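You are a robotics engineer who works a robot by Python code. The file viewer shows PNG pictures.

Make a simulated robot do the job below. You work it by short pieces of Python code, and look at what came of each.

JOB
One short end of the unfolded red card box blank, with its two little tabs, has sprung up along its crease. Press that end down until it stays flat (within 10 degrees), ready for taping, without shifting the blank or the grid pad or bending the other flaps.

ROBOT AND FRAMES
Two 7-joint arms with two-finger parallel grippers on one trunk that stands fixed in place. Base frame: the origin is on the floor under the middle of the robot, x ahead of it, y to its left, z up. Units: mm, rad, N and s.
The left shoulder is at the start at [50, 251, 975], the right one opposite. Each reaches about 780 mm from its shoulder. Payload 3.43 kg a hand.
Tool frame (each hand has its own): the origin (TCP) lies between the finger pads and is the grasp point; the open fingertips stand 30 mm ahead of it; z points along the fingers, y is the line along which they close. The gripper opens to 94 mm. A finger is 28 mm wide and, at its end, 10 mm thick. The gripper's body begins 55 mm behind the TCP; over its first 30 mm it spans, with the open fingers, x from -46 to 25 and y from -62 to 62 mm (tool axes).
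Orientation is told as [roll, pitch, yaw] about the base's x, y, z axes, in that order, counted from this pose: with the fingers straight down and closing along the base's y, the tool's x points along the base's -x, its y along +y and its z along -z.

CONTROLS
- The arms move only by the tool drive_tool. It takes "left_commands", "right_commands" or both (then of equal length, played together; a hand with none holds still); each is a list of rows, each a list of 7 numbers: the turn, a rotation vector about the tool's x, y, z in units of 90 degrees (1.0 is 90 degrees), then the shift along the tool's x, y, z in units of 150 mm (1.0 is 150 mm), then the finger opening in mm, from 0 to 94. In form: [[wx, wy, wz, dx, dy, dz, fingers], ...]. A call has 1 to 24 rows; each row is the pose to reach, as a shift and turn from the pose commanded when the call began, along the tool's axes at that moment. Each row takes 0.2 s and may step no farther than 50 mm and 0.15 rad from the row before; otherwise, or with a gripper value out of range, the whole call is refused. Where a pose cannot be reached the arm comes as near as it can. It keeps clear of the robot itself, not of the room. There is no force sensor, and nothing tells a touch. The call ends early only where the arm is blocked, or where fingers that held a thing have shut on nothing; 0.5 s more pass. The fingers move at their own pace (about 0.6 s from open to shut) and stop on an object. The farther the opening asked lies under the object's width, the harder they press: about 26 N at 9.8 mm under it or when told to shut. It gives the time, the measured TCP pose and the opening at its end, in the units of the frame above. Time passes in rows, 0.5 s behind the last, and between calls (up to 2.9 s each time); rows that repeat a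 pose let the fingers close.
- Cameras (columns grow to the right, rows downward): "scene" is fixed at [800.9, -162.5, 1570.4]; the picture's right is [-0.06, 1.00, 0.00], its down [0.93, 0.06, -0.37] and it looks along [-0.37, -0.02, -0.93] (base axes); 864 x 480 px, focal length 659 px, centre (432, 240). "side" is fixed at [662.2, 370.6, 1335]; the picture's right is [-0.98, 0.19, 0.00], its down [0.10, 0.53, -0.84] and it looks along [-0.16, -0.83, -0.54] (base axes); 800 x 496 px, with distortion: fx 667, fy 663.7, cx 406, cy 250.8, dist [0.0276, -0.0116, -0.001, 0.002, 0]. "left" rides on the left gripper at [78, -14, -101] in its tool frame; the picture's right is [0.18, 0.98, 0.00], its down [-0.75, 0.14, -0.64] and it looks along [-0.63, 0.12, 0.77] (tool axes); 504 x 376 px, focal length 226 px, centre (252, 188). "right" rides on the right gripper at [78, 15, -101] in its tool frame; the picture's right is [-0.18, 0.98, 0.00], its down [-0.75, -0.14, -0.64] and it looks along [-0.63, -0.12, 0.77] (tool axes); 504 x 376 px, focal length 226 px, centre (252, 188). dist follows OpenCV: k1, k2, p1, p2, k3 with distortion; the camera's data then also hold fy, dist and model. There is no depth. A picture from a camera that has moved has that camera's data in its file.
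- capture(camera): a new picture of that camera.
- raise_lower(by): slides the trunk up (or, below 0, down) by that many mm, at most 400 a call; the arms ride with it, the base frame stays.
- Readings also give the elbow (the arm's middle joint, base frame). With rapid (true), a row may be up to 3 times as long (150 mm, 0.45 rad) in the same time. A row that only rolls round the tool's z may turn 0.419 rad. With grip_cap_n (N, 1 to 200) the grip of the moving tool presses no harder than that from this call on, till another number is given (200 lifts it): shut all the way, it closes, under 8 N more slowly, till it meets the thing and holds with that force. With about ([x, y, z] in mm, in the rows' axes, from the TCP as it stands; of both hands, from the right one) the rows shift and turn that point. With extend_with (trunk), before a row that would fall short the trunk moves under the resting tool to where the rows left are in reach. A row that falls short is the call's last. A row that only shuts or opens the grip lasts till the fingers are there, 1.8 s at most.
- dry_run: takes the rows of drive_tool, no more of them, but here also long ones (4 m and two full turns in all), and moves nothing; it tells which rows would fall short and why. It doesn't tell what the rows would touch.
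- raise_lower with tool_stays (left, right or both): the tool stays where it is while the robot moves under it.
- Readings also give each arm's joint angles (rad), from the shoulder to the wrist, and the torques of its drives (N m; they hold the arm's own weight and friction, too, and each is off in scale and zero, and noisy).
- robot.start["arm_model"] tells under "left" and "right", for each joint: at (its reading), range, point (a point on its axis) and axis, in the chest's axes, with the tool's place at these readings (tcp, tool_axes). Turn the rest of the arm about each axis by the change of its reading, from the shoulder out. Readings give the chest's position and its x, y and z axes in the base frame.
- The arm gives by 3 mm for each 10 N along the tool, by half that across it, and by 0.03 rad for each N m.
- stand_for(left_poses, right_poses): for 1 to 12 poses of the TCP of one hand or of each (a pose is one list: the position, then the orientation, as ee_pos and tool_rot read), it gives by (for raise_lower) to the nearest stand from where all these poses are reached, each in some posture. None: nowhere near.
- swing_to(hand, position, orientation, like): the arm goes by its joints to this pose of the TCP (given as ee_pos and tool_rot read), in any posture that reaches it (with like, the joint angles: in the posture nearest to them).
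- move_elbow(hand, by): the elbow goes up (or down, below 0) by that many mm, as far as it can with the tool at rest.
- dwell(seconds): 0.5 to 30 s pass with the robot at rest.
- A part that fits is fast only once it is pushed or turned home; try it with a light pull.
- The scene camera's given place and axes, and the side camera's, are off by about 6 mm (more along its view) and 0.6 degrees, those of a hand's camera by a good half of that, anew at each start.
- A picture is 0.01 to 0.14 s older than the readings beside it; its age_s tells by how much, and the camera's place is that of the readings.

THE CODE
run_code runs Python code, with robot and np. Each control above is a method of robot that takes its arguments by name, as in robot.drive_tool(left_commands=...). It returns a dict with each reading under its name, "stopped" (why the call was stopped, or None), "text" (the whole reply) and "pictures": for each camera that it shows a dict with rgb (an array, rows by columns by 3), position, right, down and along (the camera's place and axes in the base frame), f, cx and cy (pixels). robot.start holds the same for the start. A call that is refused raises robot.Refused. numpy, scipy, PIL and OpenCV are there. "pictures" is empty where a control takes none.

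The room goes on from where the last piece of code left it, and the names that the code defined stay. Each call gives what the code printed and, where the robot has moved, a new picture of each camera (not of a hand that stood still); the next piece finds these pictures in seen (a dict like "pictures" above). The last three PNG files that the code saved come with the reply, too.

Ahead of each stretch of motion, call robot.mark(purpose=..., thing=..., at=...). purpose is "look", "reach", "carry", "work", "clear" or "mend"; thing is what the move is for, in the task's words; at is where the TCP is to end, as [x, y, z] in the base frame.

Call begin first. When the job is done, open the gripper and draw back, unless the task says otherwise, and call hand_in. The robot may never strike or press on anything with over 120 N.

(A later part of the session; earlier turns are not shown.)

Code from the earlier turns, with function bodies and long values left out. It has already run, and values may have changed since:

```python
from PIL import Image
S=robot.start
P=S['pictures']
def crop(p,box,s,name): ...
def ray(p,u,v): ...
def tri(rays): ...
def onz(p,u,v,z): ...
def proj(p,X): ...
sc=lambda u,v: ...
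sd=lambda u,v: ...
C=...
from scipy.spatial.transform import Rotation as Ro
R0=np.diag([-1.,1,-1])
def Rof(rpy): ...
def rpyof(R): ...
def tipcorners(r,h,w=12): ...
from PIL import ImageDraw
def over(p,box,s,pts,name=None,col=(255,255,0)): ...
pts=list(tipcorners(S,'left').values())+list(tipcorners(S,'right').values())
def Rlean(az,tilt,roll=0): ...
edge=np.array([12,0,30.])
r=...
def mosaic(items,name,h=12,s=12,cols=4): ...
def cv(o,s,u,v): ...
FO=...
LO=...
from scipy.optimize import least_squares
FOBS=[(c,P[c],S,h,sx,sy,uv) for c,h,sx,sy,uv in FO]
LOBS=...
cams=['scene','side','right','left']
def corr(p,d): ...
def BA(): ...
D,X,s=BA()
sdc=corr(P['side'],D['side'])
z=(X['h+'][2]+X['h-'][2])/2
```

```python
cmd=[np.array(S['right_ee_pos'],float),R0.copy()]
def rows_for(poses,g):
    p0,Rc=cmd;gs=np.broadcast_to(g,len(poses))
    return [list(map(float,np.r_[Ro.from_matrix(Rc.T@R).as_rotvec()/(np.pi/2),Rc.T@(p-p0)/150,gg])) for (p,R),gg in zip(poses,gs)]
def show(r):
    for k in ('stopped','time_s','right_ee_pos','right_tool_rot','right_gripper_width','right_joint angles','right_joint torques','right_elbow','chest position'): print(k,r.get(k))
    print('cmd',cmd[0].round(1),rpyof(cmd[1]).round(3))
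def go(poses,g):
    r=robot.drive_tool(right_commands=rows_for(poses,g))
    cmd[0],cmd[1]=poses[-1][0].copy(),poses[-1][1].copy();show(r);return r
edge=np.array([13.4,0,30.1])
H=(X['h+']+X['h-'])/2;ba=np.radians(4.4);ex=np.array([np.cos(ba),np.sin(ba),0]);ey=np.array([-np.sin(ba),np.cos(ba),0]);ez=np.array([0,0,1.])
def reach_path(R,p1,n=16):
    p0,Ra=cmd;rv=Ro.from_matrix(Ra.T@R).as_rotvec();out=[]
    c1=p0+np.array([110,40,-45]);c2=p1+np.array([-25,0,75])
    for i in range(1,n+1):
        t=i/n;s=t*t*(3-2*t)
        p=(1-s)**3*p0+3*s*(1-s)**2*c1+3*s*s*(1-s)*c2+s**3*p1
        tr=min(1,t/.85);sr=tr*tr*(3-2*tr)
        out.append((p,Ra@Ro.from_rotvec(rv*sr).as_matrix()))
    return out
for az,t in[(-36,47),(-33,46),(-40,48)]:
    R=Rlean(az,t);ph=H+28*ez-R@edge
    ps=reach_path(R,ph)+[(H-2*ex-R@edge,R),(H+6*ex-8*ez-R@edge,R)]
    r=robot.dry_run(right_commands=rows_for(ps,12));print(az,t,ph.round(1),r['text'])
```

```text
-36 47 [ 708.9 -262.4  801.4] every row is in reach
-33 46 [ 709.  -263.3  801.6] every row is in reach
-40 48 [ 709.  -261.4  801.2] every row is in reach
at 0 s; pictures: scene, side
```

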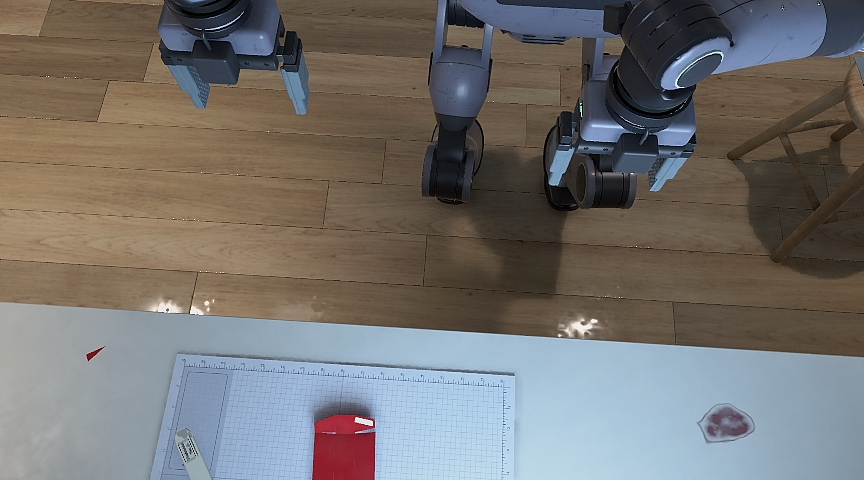

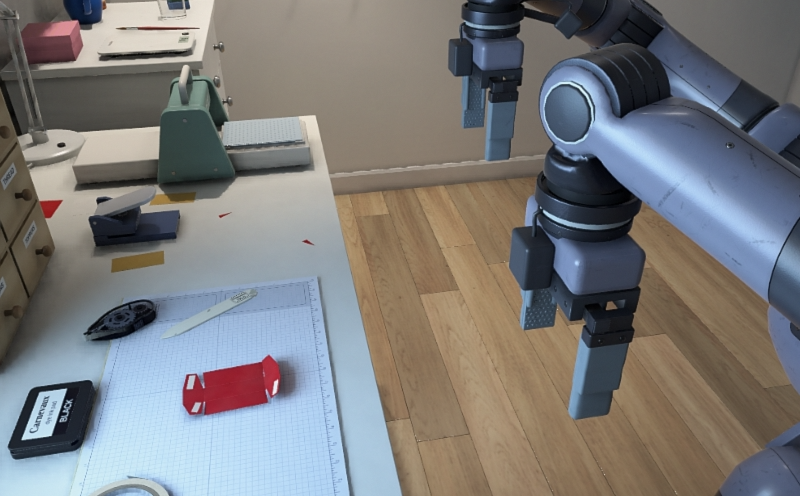

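```python
Rw=Rlean(-36,47);ph=H+26*ez-Rw@edge
ps=reach_path(Rw,ph,16)
pp=[tuple(cmd)]+ps
print(max(np.linalg.norm(a[0]-b[0]) for a,b in zip(pp,pp[1:])),max(Ro.from_matrix(a[1].T@b[1]).magnitude() for a,b in zip(pp,pp[1:])))
gs=np.maximum(12,np.linspace(94,12,10)[1:].tolist()+[12]*7)
robot.mark(purpose='reach',thing='sprung-up end of the red card box blank',at=[float(v) for v in ph])
r1=go(ps,gs)
Q1=r1['pictures'];print(Q1.keys())
pts=list(tipcorners(r1,'right',13.4).values())+[X[k] for k in C]
over(corr(Q1['scene'],D['scene']),(290,380,420,480),8,pts,'a.png')
over(corr(Q1['side'],D['side']),(170,320,330,430),7,pts,'b.png')
over(corr(Q1['right'],D['right']),(160,30,360,190),6,pts,'c.png')
```

```text
41.938286171608624 0.11233396301025246
stopped None
time_s 3.6
right_ee_pos [708.8, -262.4, 800.8]
right_tool_rot [0.001, -0.815, -0.625]
right_gripper_width 11.9
right_joint angles [1.67, 0.237, -2.04, 0.826, -2.032, 1.087, -1.679]
right_joint torques [15.86, -0.02, 2.46, -3.23, -0.71, -0.35, -0.06]
right_elbow [343.8, -302.4, 995.5]
chest position [-0.2, -0.4, 974.3]
cmd [ 708.9 -262.4  799.4] [ 0.    -0.82  -0.628]
dict_keys([])
Traceback (most recent call last):
  File "code8", line 11, in <module>
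    over(corr(Q1['scene'],D['scene']),(290,380,420,480),8,pts,'a.png')
              ~~^^^^^^^^^
KeyError: 'scene'
at 4 s; pictures: scene, right, side
```

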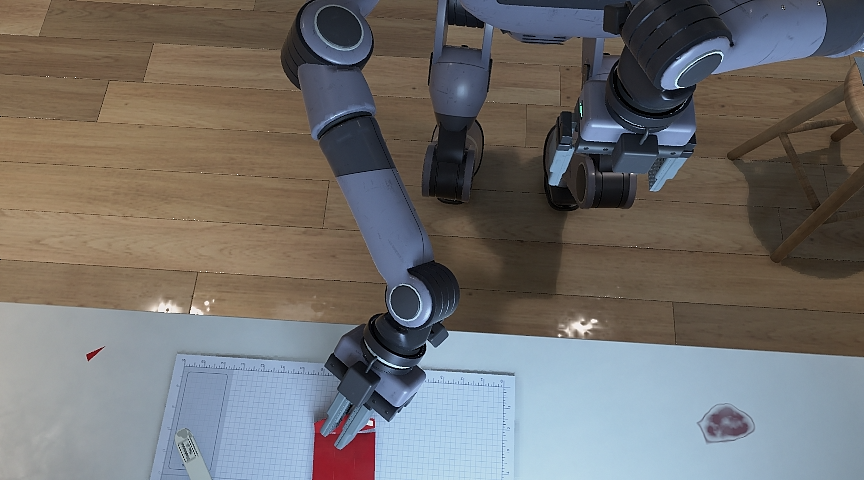

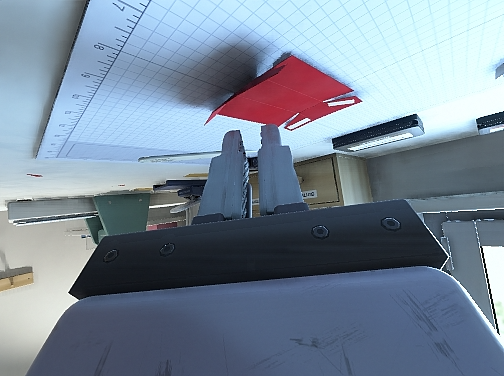

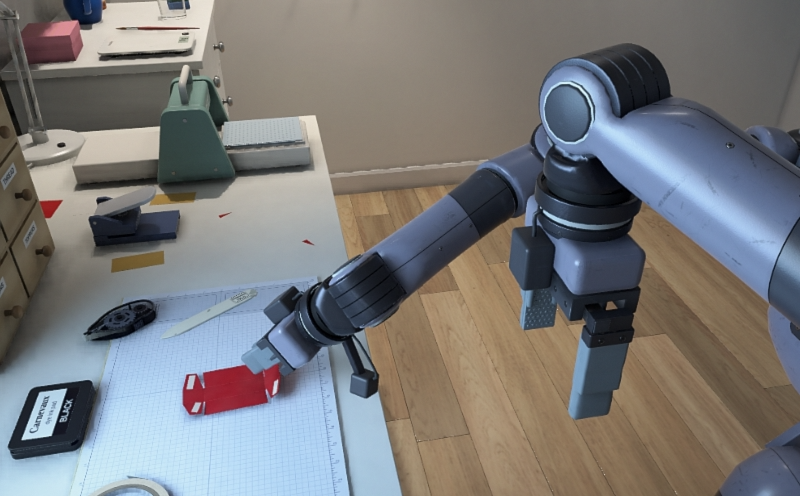

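```python
Q1=dict(seen)
print({a:b for a,b in Q1['right'].items() if a!='rgb'})
pts=list(tipcorners(r1,'right',13.4).values())+[X[k] for k in C]
over(corr(Q1['scene'],D['scene']),(290,380,420,480),8,pts,'a.png')
over(corr(Q1['side'],D['side']),(170,320,390,430),6,pts,'b.png')
over(corr(Q1['right'],D['right']),(180,30,380,190),6,pts,'c.png')
print(proj(corr(Q1['right'],D['right']),X['pad-']))
```

```text
{'position': array([ 615.3, -176.7,  813.7]), 'right': array([0.6779, 0.7229, 0.1337]), 'down': array([-0.042 , -0.1435,  0.9888]), 'along': array([ 0.7339, -0.6759, -0.0669]), 'f': 226.0, 'cx': 252.0, 'cy': 188.0, 'age_s': 0.037}
[ 31.5458179  160.58703585]
at 4 s; pictures: a.png, b.png, c.png
```

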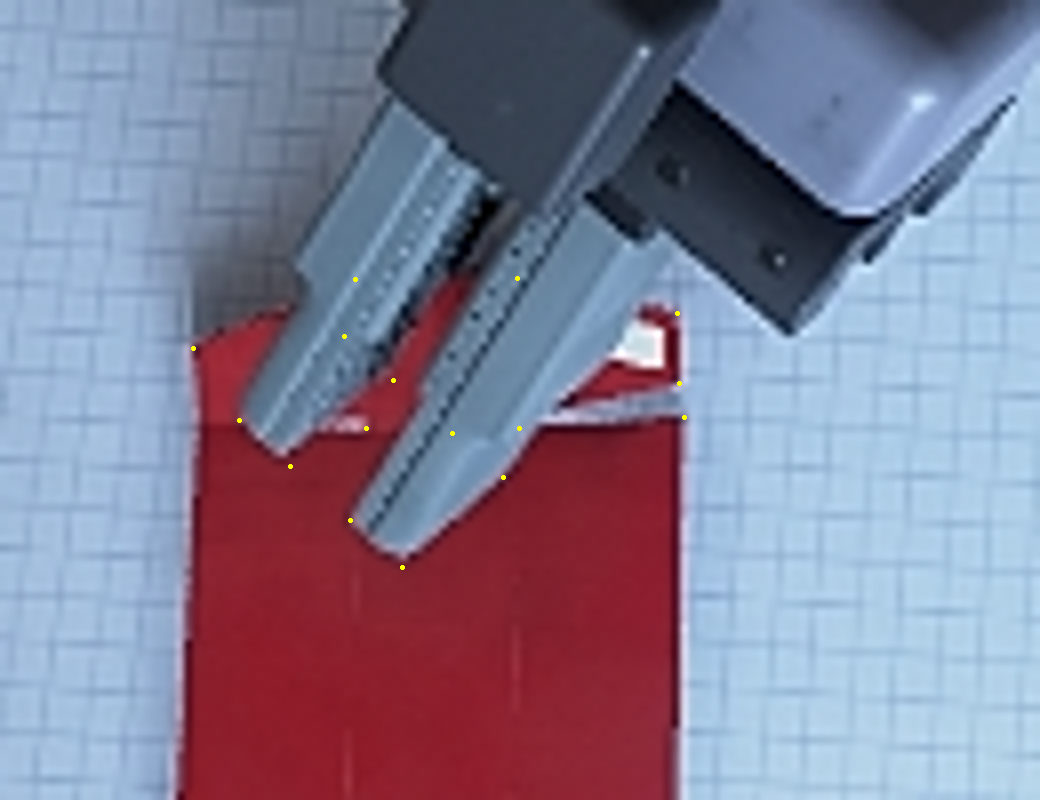

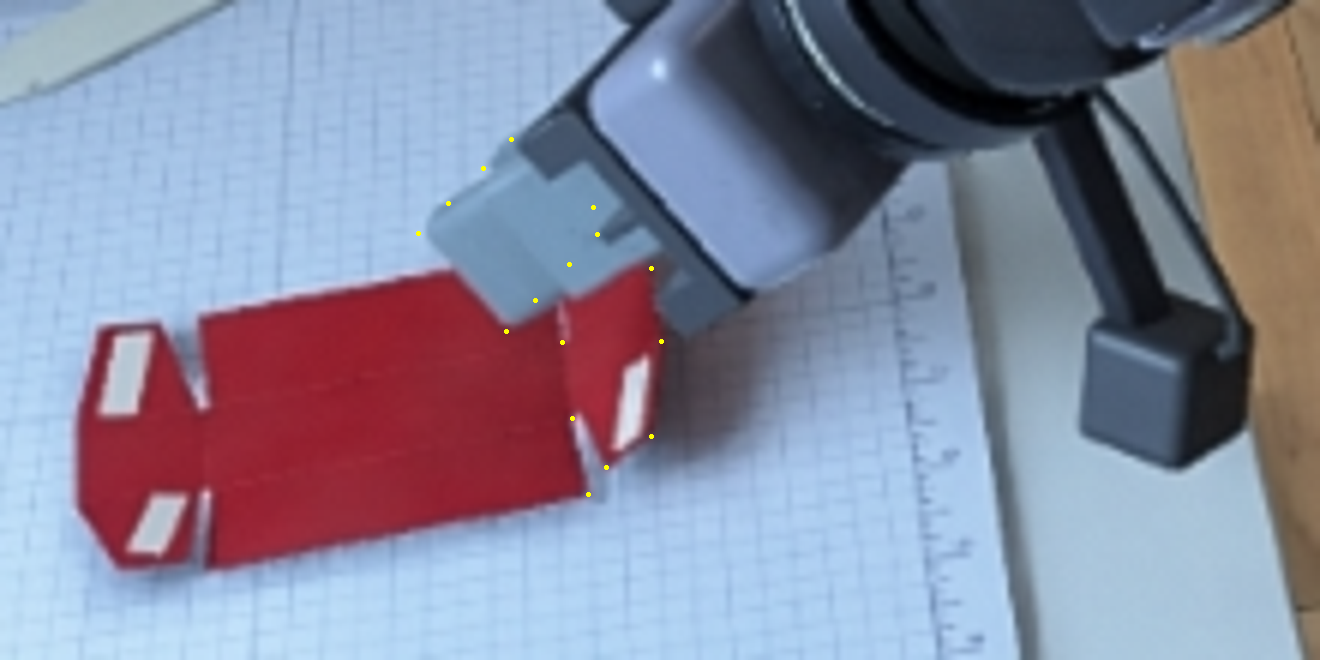

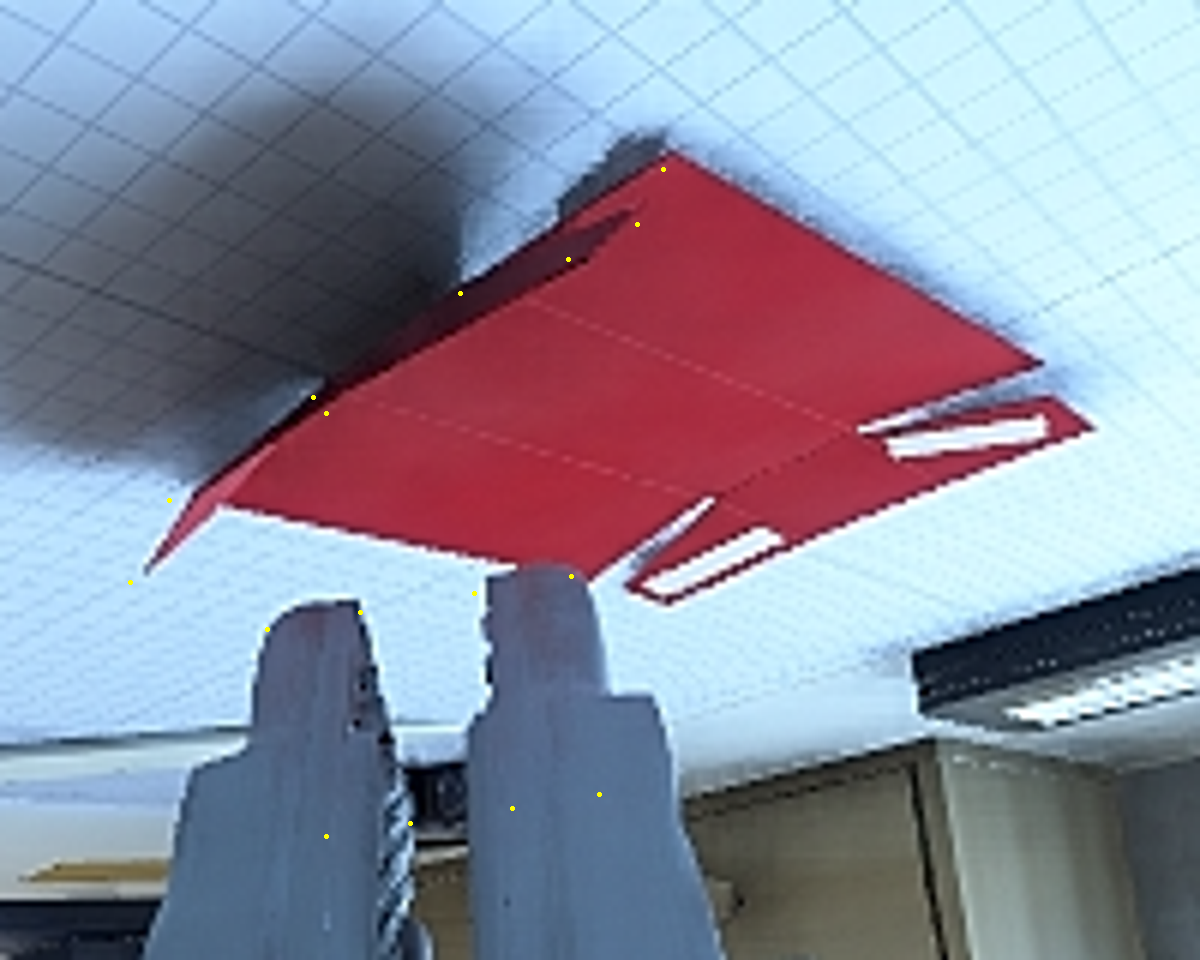

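```python
hc=lambda u,v:cv((180,30),6,u,v)
for k,uv,sg in [('c+',(670,148),.5),('tab+l',(642,207),1),('tab+u',(585,263),1.2),('tab-u',(143,578),.6),('fh+',(855,432),1),('fh-',(718,496),1),('fc+',(1047,363),.6),('ft+l',(1053,394),.7),('ft+u',(1099,430),.7),('ft-l',(623,588),.7),('ft-u',(668,606),.7)]:
    LOBS.append(('right',Q1['right'],k,hc(*uv),sg))
LOBS.append(('right',Q1['right'],'pad-',(35.5,158.3),1))
for k,uv in {'fc+':(317,642),'fh-':(316,427),'fh+':(320,533),'ft+l':(294,634),'ft+u':(197,640),'ft-l':(252,310),'ft-u':(171,316)}.items():
    LOBS.append(('side',P['side'],k,sd(*uv),.6))
FOBS+=[('right',Q1['right'],r1,'right',1,-1,hc(358,599)),('right',Q1['right'],r1,'right',1,1,hc(487,578)),
('scene',Q1['scene'],r1,'right',-1,-1,cv((290,380),8,284,459)),('scene',Q1['scene'],r1,'right',-1,1,cv((290,380),8,351,519))]
def BA():
    names=sorted({o[2] for o in LOBS})
    X0=[tri([ray(p,*uv) for c,p,k,uv,s in LOBS if k==n])[0] for n in names]
    sts=sorted({(o[2]['time_s'],o[3]) for o in FOBS});n0=26+4*len(sts)
    x0=np.r_[np.zeros(24),13.5,30,np.zeros(4*len(sts)),np.ravel(X0)]
    def res(x):
        D=dict(zip(cams,x[:24].reshape(4,6)));w,L=x[24:26];E=dict(zip(sts,x[26:n0].reshape(-1,4)));X=dict(zip(names,x[n0:].reshape(-1,3)));r=list(x[26:n0]/.6)
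        for c in cams:
            f=1 if c in('scene','side') else .55
            r+=list(D[c]/(f*np.array([4.5,4.5,8,.45,.45,.45])))
        r+=[(w-13.5)/1,(L-30)/.7]
        for c,p,st,h,sx,sy,uv in FOBS:
            e=E[st['time_s'],h]
            Y=np.array(st[h+'_ee_pos'])+e[:3]+Rof(st[h+'_tool_rot'])@np.array([sx*w,sy*(st[h+'_gripper_width']/2+e[3]),L])
            r+=list((proj(corr(p,D[c]),Y)-uv)/.7)
        for c,p,k,uv,s in LOBS: r+=list((proj(corr(p,D[c]),X[k])-uv)/s)
        zs=np.array([X['pad-'][2],X['pad+'][2]]+[X[k][2]-.7 for k in('h+','h-','fh+','fh-')]);r+=list((zs-zs.mean())/.3)
        return np.array(r)
    s=least_squares(res,x0);cov=np.linalg.inv(s.jac.T@s.jac);sig=np.sqrt(np.diag(cov))
    D=dict(zip(cams,s.x[:24].reshape(4,6)));X=dict(zip(names,s.x[n0:].reshape(-1,3)))
    print('cost',2*s.cost,len(s.fun)-len(s.x),'w,L',s.x[24:26],dict(zip(sts,s.x[26:n0].reshape(-1,4).round(2))))
    for c in cams: print(c,D[c].round(2))
    for n,sg in zip(names,sig[n0:].reshape(-1,3)): print(n,X[n].round(1),sg.round(1))
    return D,X,s
D,X,s=BA()
H=(X['h+']+X['h-'])/2;Fh=(X['fh+']+X['fh-'])/2;print(H,Fh,np.degrees(np.arctan2(*(Fh-H)[1::-1])))
for k,v in tipcorners(r1,'right',13.4).items():
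    if k[0]==1: print(k,np.array([(v-H)@e for e in(ex,ey,ez)]).round(1))
print(Rof(r1['right_tool_rot']).T@(Q1['right']['position']-r1['right_ee_pos']))
rc=robot.capture(camera='right');show(rc)
```

```text
cost 40.54935892544298 85 w,L [13.47986457 30.47316601] {(0.0, 'left'): array([-0.13,  0.07, -0.38,  0.29]), (0.0, 'right'): array([ 0.62, -0.23,  0.39,  0.64]), (3.6, 'right'): array([ 0.19,  0.19, -0.47,  0.67])}
scene [  1.05  -4.08 -10.45   0.61   0.15  -0.39]
side [ 0.38  1.7   0.92 -0.19  0.25  0.46]
right [-1.36  2.6   1.16 -0.14  0.14 -0.14]
left [-0.49  1.58  1.72 -0.05  0.32  0.15]
c+ [ 716.6 -232.8  743.5] [0.8 0.6 0.8]
fc+ [ 790.6 -226.4  744.2] [1.1 0.8 0.9]
fh+ [ 792.  -251.8  742. ] [1.1 1.  0.9]
fh- [ 793.9 -274.8  742.1] [1.1 1.1 0.9]
ft+l [ 793.6 -227.   746.8] [1.1 0.8 0.9]
ft+u [ 806.9 -225.9  748.8] [1.1 0.8 0.9]
ft-l [ 804.5 -299.8  746.1] [1.2 1.2 1. ]
ft-u [ 816.6 -299.1  747.6] [1.2 1.2 1. ]
h+ [ 719.7 -258.   742. ] [0.8 0.8 0.9]
h- [ 721.3 -281.5  742. ] [0.8 0.9 0.9]
pad+ [635.6 -63.8 741.4] [0.9 0.8 0.9]
pad- [ 636.7 -496.4  741.3] [0.7 1.  0.9]
t+ [ 699.5 -258.9  759. ] [0.8 1.  1.5]
t- [ 701.  -283.6  757.2] [0.8 1.  1.6]
tab+l [ 712.2 -233.7  750. ] [0.8 0.7 0.9]
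tab+u [ 702.9 -234.   757.5] [0.7 0.7 0.9]
tab-u [ 712.6 -307.1  756.8] [0.7 0.8 0.8]
[ 720.4532988  -269.73371471  742.03688873] [ 792.9591066  -263.32052648  742.04271481] 5.054696380236215
(1, -1, 0) [-5.2 -4.5 28.4]
(1, -1, 10) [-11.7 -12.1  28.4]
(1, 1, 0) [ 2.5  4.6 28.4]
(1, 1, 10) [ 8.9 12.3 28.4]
[  77.00973272   14.89345467 -100.50291575]
stopped None
time_s None
right_ee_pos None
right_tool_rot None
right_gripper_width None
right_joint angles None
right_joint torques None
right_elbow None
chest position None
cmd [ 708.9 -262.4  799.4] [ 0.    -0.82  -0.628]
at 4 s; pictures: none, as the robot has not moved
```

```python
fw=np.array([np.cos(np.radians(-36)),np.sin(np.radians(-36)),0])
def at(x,z,y=0,R=None):
    R=Rw if R is None else R
    return (H+x*ex+y*ey+(z-.6)*ez+fw*.2*max(0,-z)-R@edge,R)
path=[(-1.1,25.5),(-.4,21),(.3,16),(.8,12),(1,9),(.7,7),(0,5.5),(-.7,4),(-1.2,2.5),(-1.45,1.2),(-1.5,0),(-1.5,-1.1),(-1.5,-2.1),(-1.5,-3),(-1.5,-3.7),(-1.5,-4)]
ps=[at(*q) for q in path]
robot.mark(purpose='work',thing='sprung-up end of the red card box blank',at=[float(v) for v in ps[-1][0]])
r2=go(ps,12)
def snap():
    return {c:robot.capture(camera=c)['pictures'][c] for c in('scene','side','right')}
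def views(Q,pts):
    over(corr(Q['scene'],D['scene']),(290,380,420,480),7,pts,'a.png')
    over(corr(Q['side'],D['side']),(170,320,390,440),6,pts,'b.png')
    over(corr(Q['right'],D['right']),(160,30,390,200),6,pts).rotate(180).save('c.png')
Q2=snap();views(Q2,list(X.values()))
for k,v in tipcorners(r2,'right',13.4).items():
    if k[0]==1: print(k,np.array([(v-H)@e for e in(ex,ey,ez)]).round(1))
```

```text
stopped None
time_s 7.4
right_ee_pos [708.9, -260.5, 773.2]
right_tool_rot [0.004, -0.829, -0.629]
right_gripper_width 11.9
right_joint angles [1.614, 0.215, -2.058, 0.782, -2.066, 1.042, -1.642]
right_joint torques [10.64, 0.07, 1.57, -1.14, 0.5, 0.09, -0.08]
right_elbow [346.9, -297.0, 981.3]
chest position [-1.9, -0.0, 975.6]
cmd [ 709.2 -262.8  767.8] [-0.    -0.82  -0.628]
(1, -1, 0) [-4.6 -2.8  1. ]
(1, -1, 10) [-11.1 -10.5   1. ]
(1, 1, 0) [3.1 6.3 1. ]
(1, 1, 10) [ 9.5 13.9  1.1]
at 7 s; pictures: scene, right, side, a.png, b.png, c.png
```

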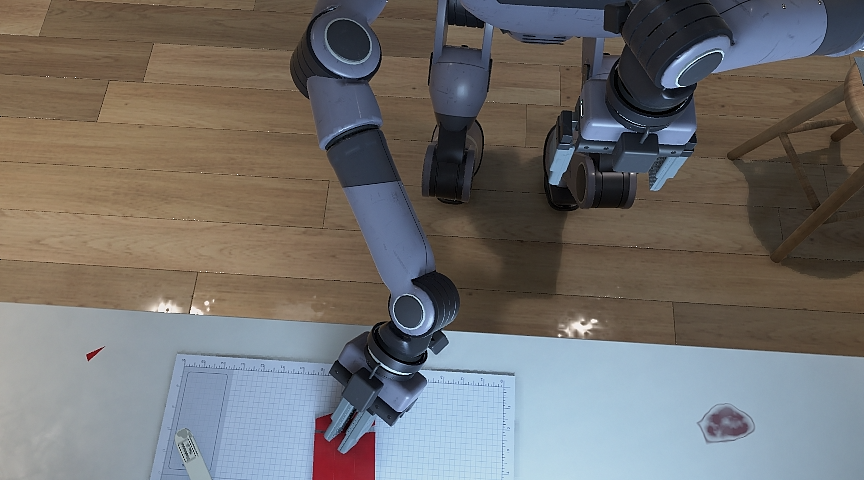

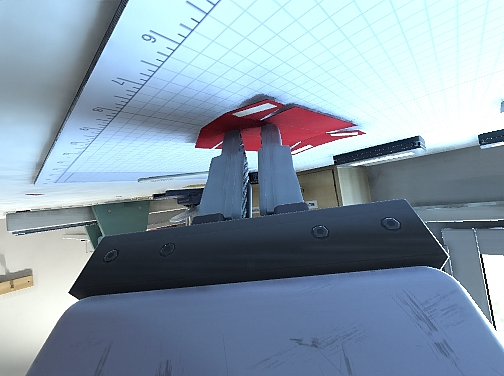

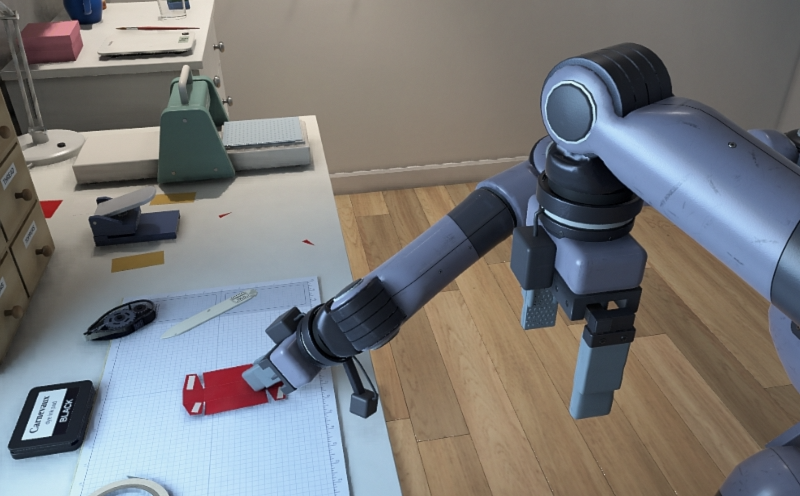

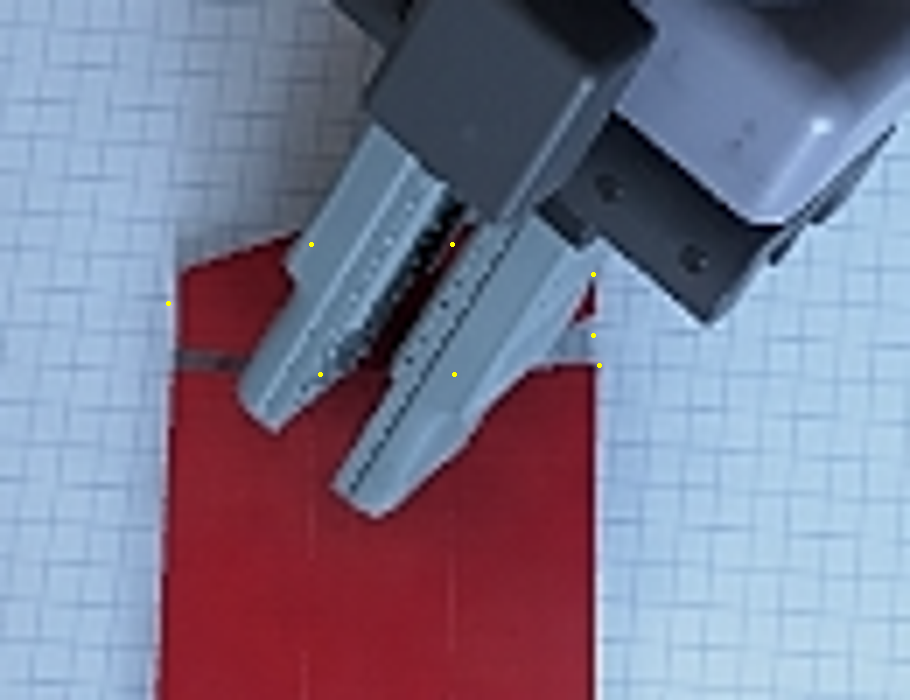

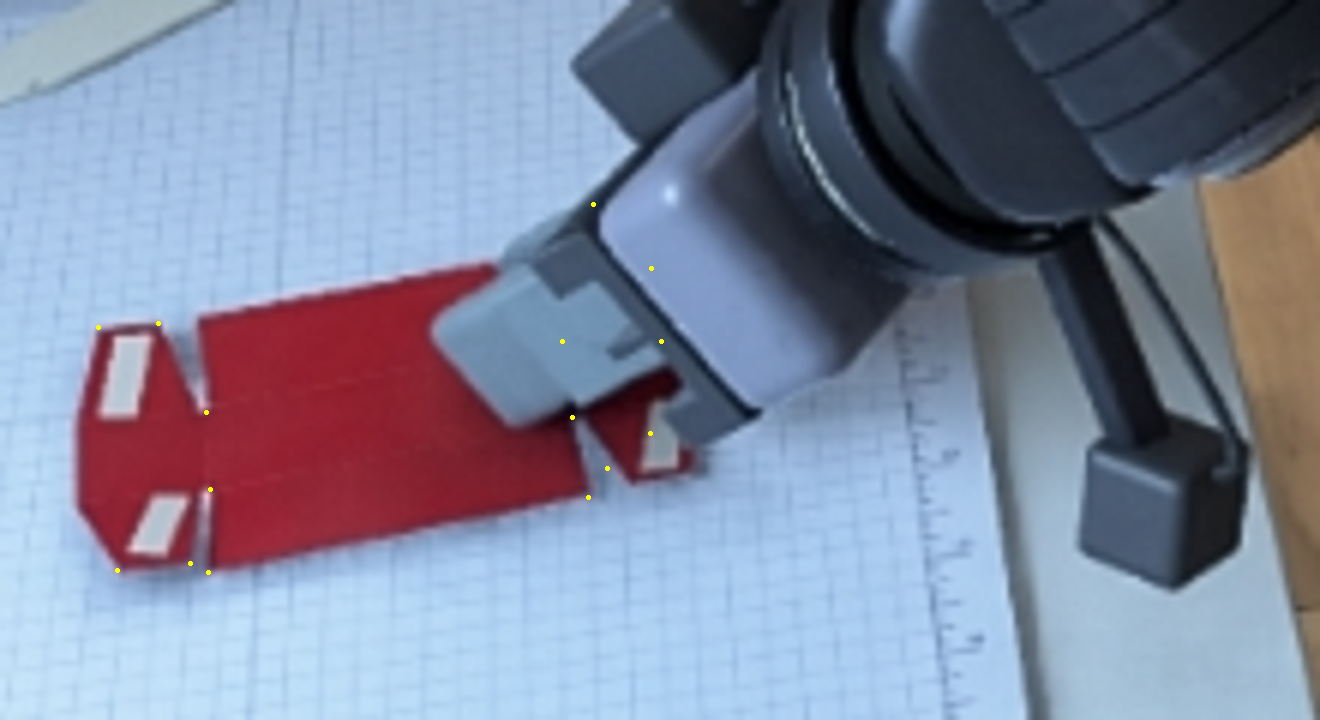

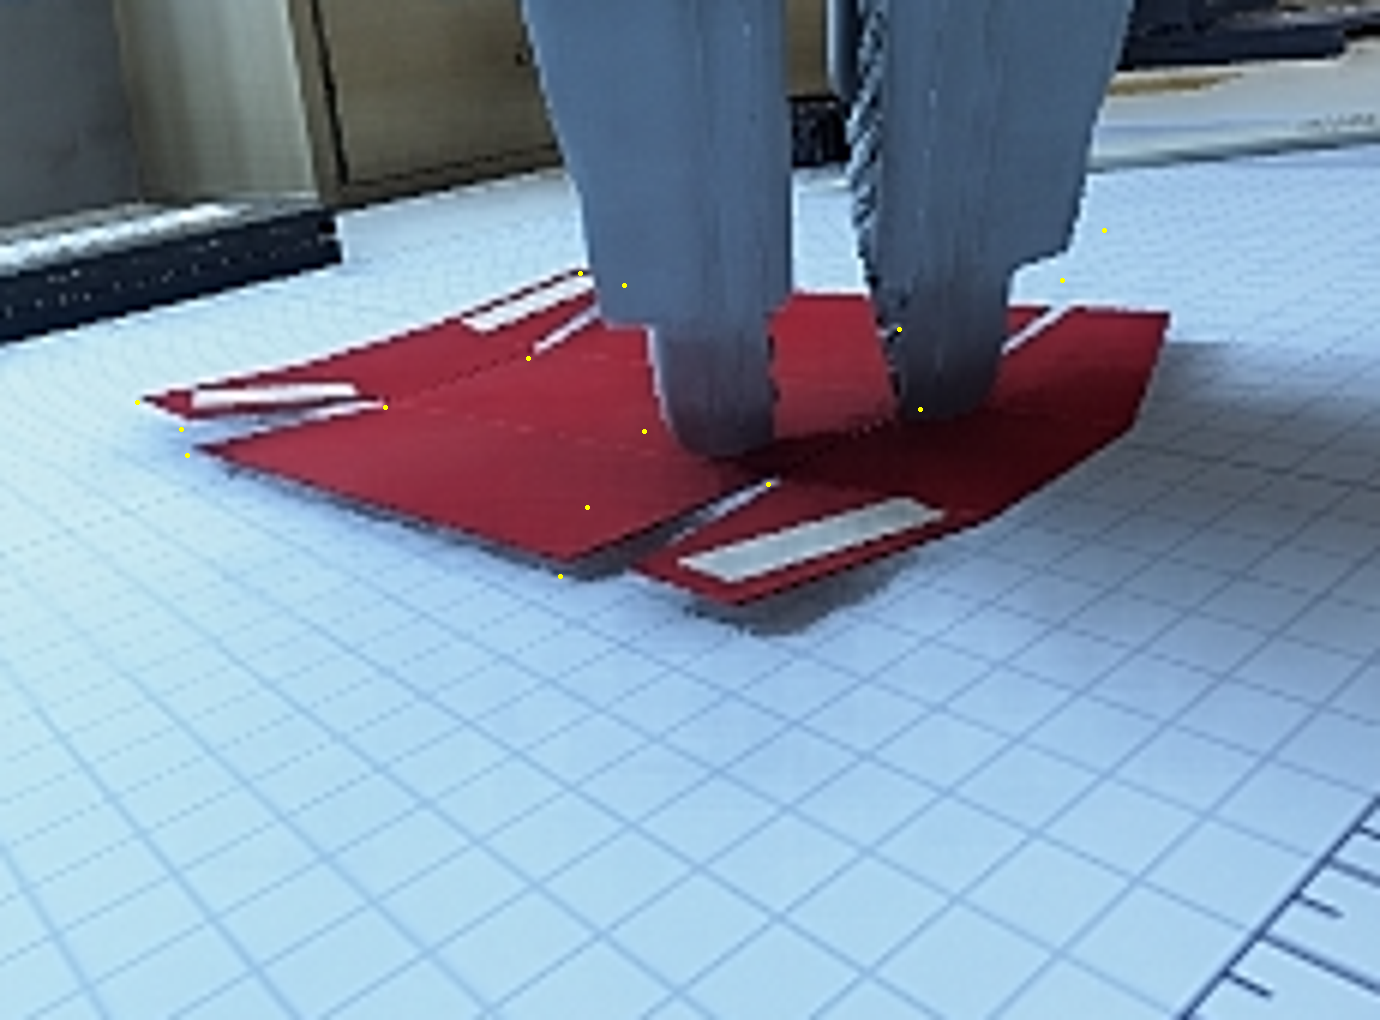

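```python
r=robot.dwell(seconds=3);show(r)
path=[(-1.5,-2.8),(-1.5,-.8),(-1.5,1.8),(-1.5,6),(-1.5,13),(-1.5,21),(-1.5,26)]
ps=[at(*q) for q in path]
robot.mark(purpose='clear',thing='sprung-up end of the red card box blank',at=[float(v) for v in ps[-1][0]])
r3=go(ps,12)
Q3=snap();views(Q3,list(X.values()))
```

```text
stopped None
time_s 10.4
right_ee_pos [708.9, -260.7, 773.2]
right_tool_rot [0.004, -0.829, -0.629]
right_gripper_width 11.9
right_joint angles [1.614, 0.215, -2.058, 0.784, -2.066, 1.042, -1.642]
right_joint torques [10.26, 0.19, 1.69, -1.85, 0.55, -0.03, -0.07]
right_elbow [346.9, -297.0, 981.3]
chest position [-1.9, -0.0, 975.5]
cmd [ 709.2 -262.8  767.8] [-0.    -0.82  -0.628]
stopped None
time_s 12.2
right_ee_pos [708.5, -260.9, 798.4]
right_tool_rot [0.003, -0.817, -0.628]
right_gripper_width 11.9
right_joint angles [1.663, 0.23, -2.04, 0.815, -2.037, 1.082, -1.677]
right_joint torques [16.26, 0.01, 2.67, -3.05, -0.77, -0.14, -0.01]
right_elbow [341.9, -304.7, 994.0]
chest position [0.4, 0.1, 974.4]
cmd [ 708.5 -262.3  797.8] [-0.    -0.82  -0.628]
at 12 s; pictures: scene, right, side, a.png, b.png, c.png
```

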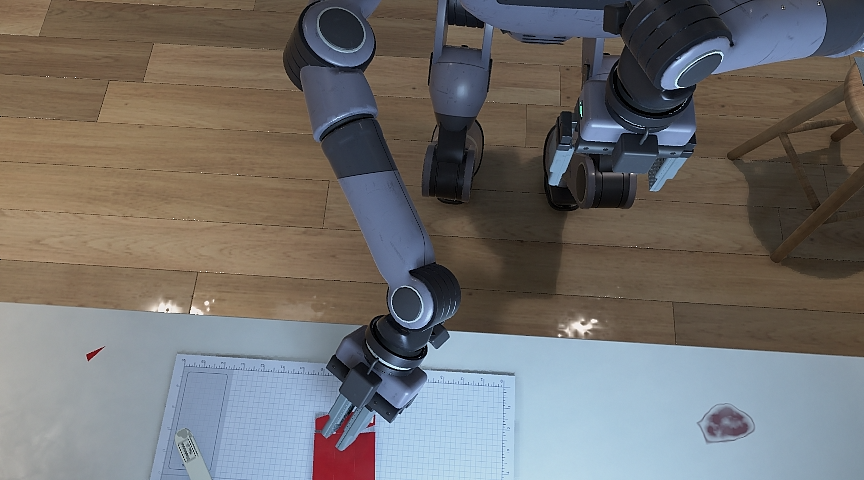

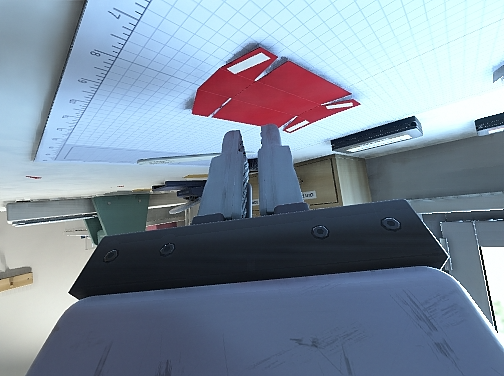

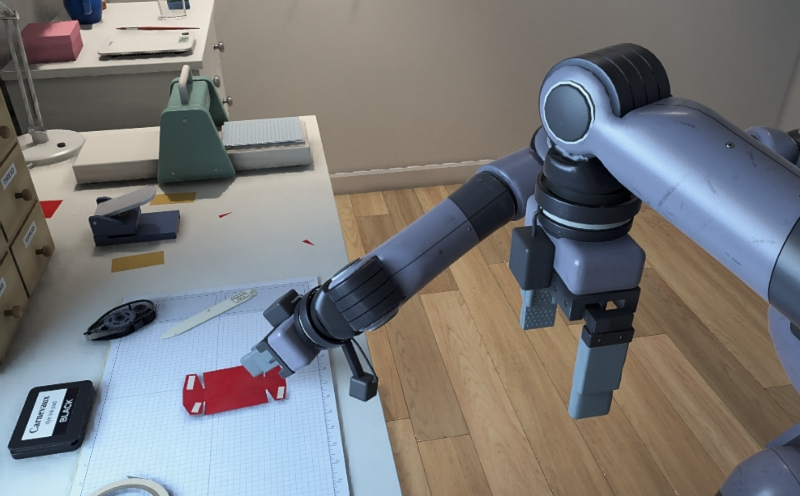

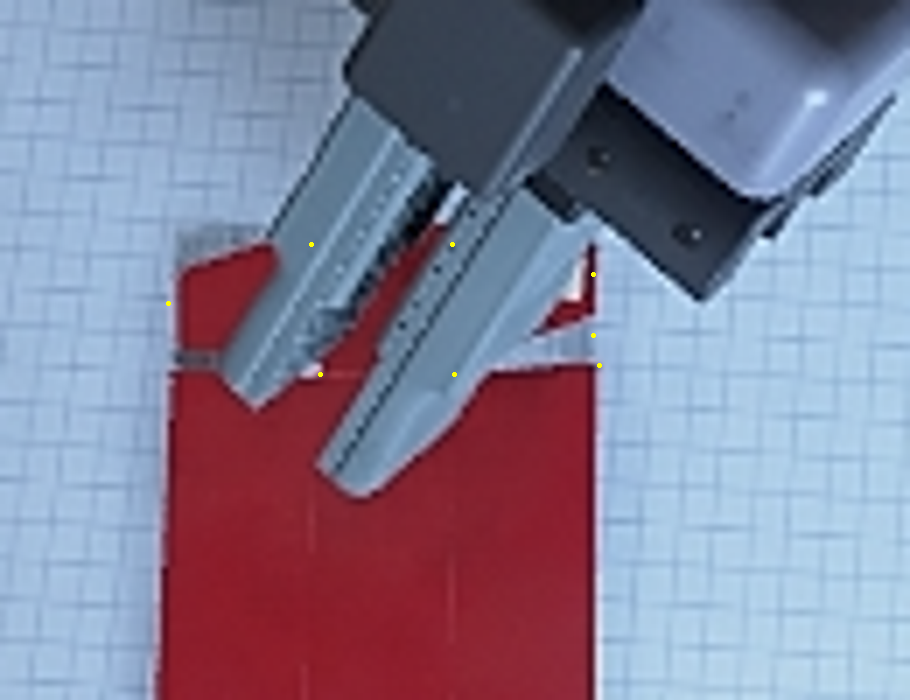

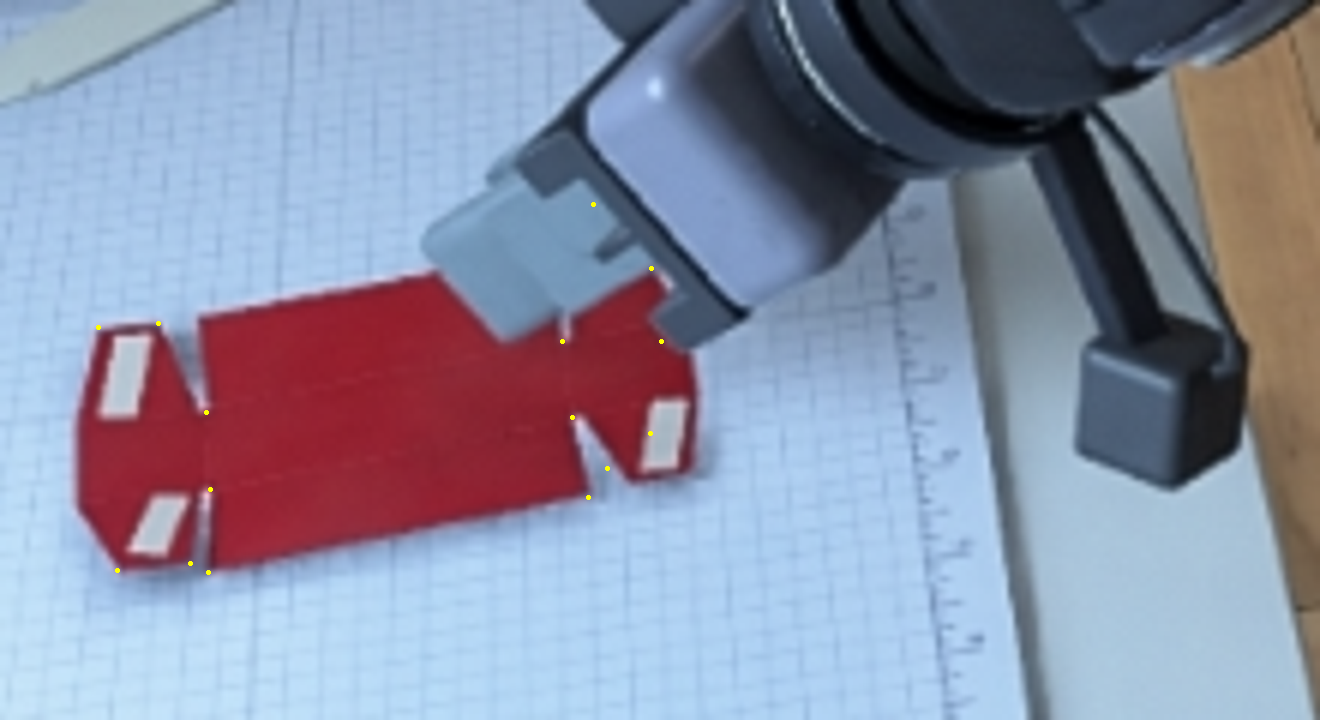

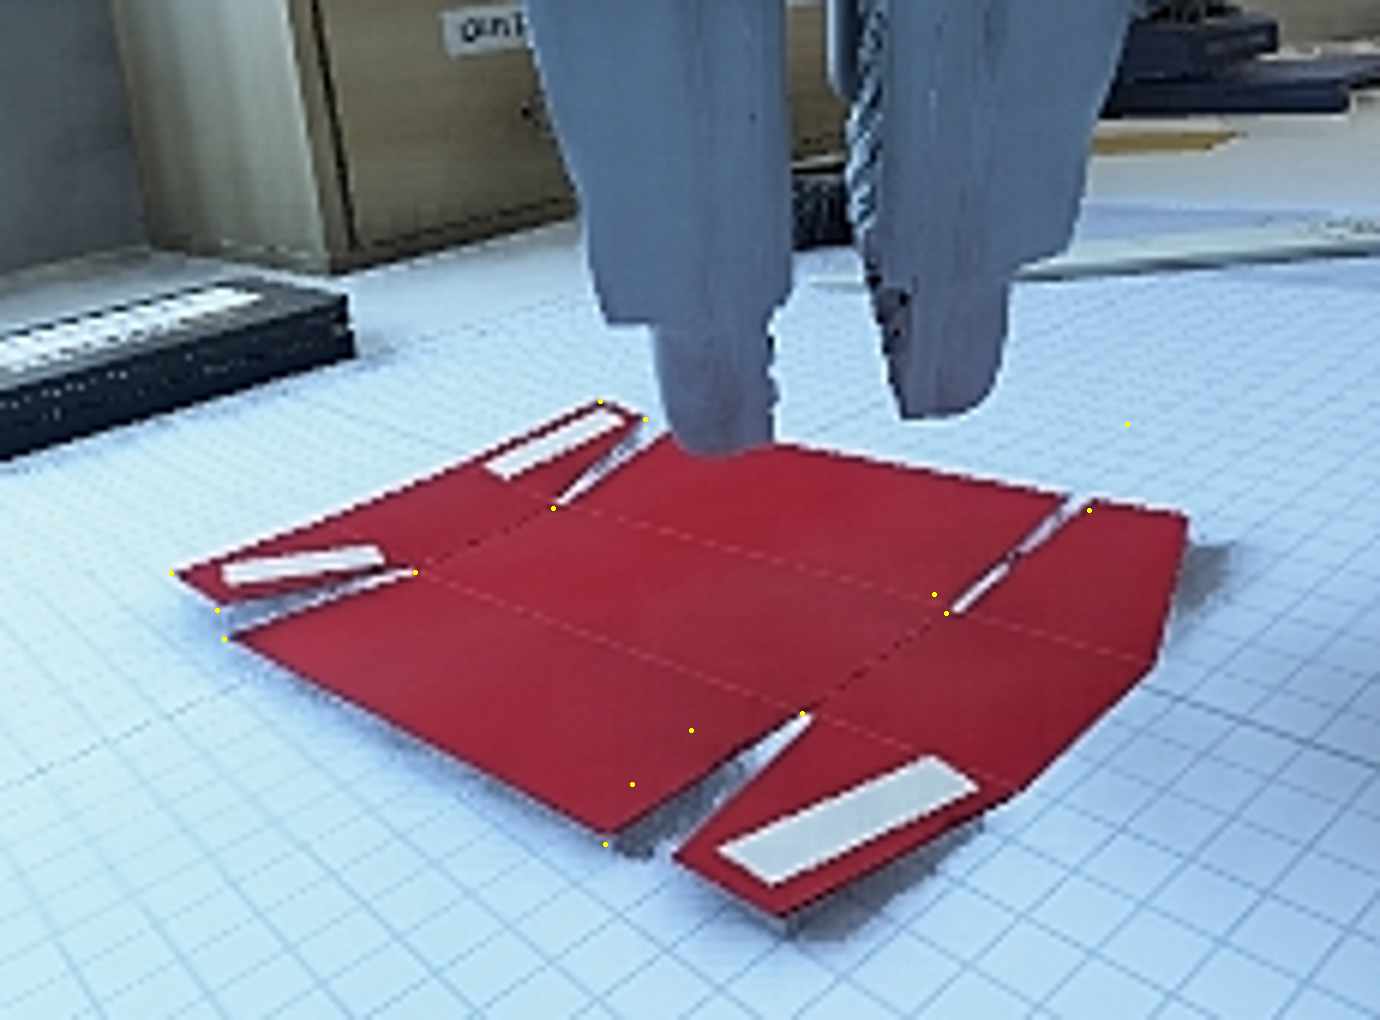

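```python
rc=lambda u,v:cv((160,30),6,1380-u,1020-v)
c3=corr(Q3['right'],D['right']);c2=corr(Q2['right'],D['right']);cs=corr(Q3['scene'],D['scene']);cd=corr(Q3['side'],D['side'])
hp=onz(c3,*rc(812,712),742);hm=onz(c3,*rc(952,612),742);fp=onz(c3,*rc(417,572),742);fm=onz(c3,*rc(556,505),742)
print(hp.round(1),hm.round(1),fp.round(1),fm.round(1))
axv=(fp+fm-hp-hm);axv/=np.linalg.norm(axv);print('yaw',np.degrees(np.arctan2(axv[1],axv[0])))
for h,uv in[(hp,(1022,792)),(hm,(1160,662))]:
    f=lambda q:proj(c3,h+q[0]*(-axv*np.cos(q[1])+ez*np.sin(q[1])))-rc(*uv)
    q=least_squares(f,[25,0]).x;print('flap len, angle',q[0].round(1),np.degrees(q[1]).round(1))
for n,rs in {'tab+u':[ray(c3,*rc(780,919)),ray(cd,*cv((170,320),6,692,472)),ray(cs,*cv((290,380),7,596,240))],
 'tab+l':[ray(c3,*rc(670,857)),ray(cd,*cv((170,320),6,630,484)),ray(cs,*cv((290,380),7,594,315))],
 'tab-u':[ray(c3,*rc(1190,515)),ray(cs,*cv((290,380),7,179,272))],'tab-l':[ray(c3,*rc(1092,498)),ray(cs,*cv((290,380),7,175,350))]}.items():
    Y,e=tri(rs);print(n,Y.round(1),np.round(e,1),'deg',np.degrees(np.arcsin((Y[2]-742)/25)).round(1))
rr=robot.capture(camera='right');print(rr['text'])
Q4=rr['pictures']['right']
red=lambda p:(p['rgb'][...,0].astype(int)-p['rgb'][...,1]>45)[30:140,170:380]
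print(red(Q3['right']).sum(),red(Q4).sum(),(red(Q3['right'])^red(Q4)).sum())
```

```text
[ 719.1 -258.8  742. ] [ 721. -282.  742.] [ 792. -252.  742.] [ 795.1 -275.9  742. ]
yaw 5.013249450343483
flap len, angle 25.1 -1.0
flap len, angle 26.0 1.3
tab+u [ 695.7 -235.1  744.6] [0.3 0.3 0.5] deg 5.9
tab+l [ 708.4 -234.1  744.8] [0.3 0.3 0.4] deg 6.3
tab-u [ 706.  -307.9  746.7] [0.1 0.1] deg 10.7
tab-l [ 719.2 -306.8  746.5] [0.1 0.1] deg 10.4
taken
7274 7423 153
at 12 s; pictures: none, as the robot has not moved
```

```python
Q4=snap()
def avg(c,n=8):
    ps=[robot.capture(camera=c)['pictures'][c] for _ in range(n)]
    p=dict(ps[-1]);p['rgb']=np.mean([q['rgb'] for q in ps],0).round().astype(np.uint8);return p
A4={c:avg(c) for c in('right','scene','side')}
print(Q3['right']['position'],A4['right']['position'])
crop(A4['right'],(180,38,300,128),11,'a.png')
crop(Q3['right'],(180,38,300,128),11,'b.png')
crop(A4['scene'],(305,402,385,452),16,'c.png')
```

```text
[ 616.  -175.5  811.2] [ 616.  -175.5  811.2]
at 12 s; pictures: a.png, b.png, c.png
```

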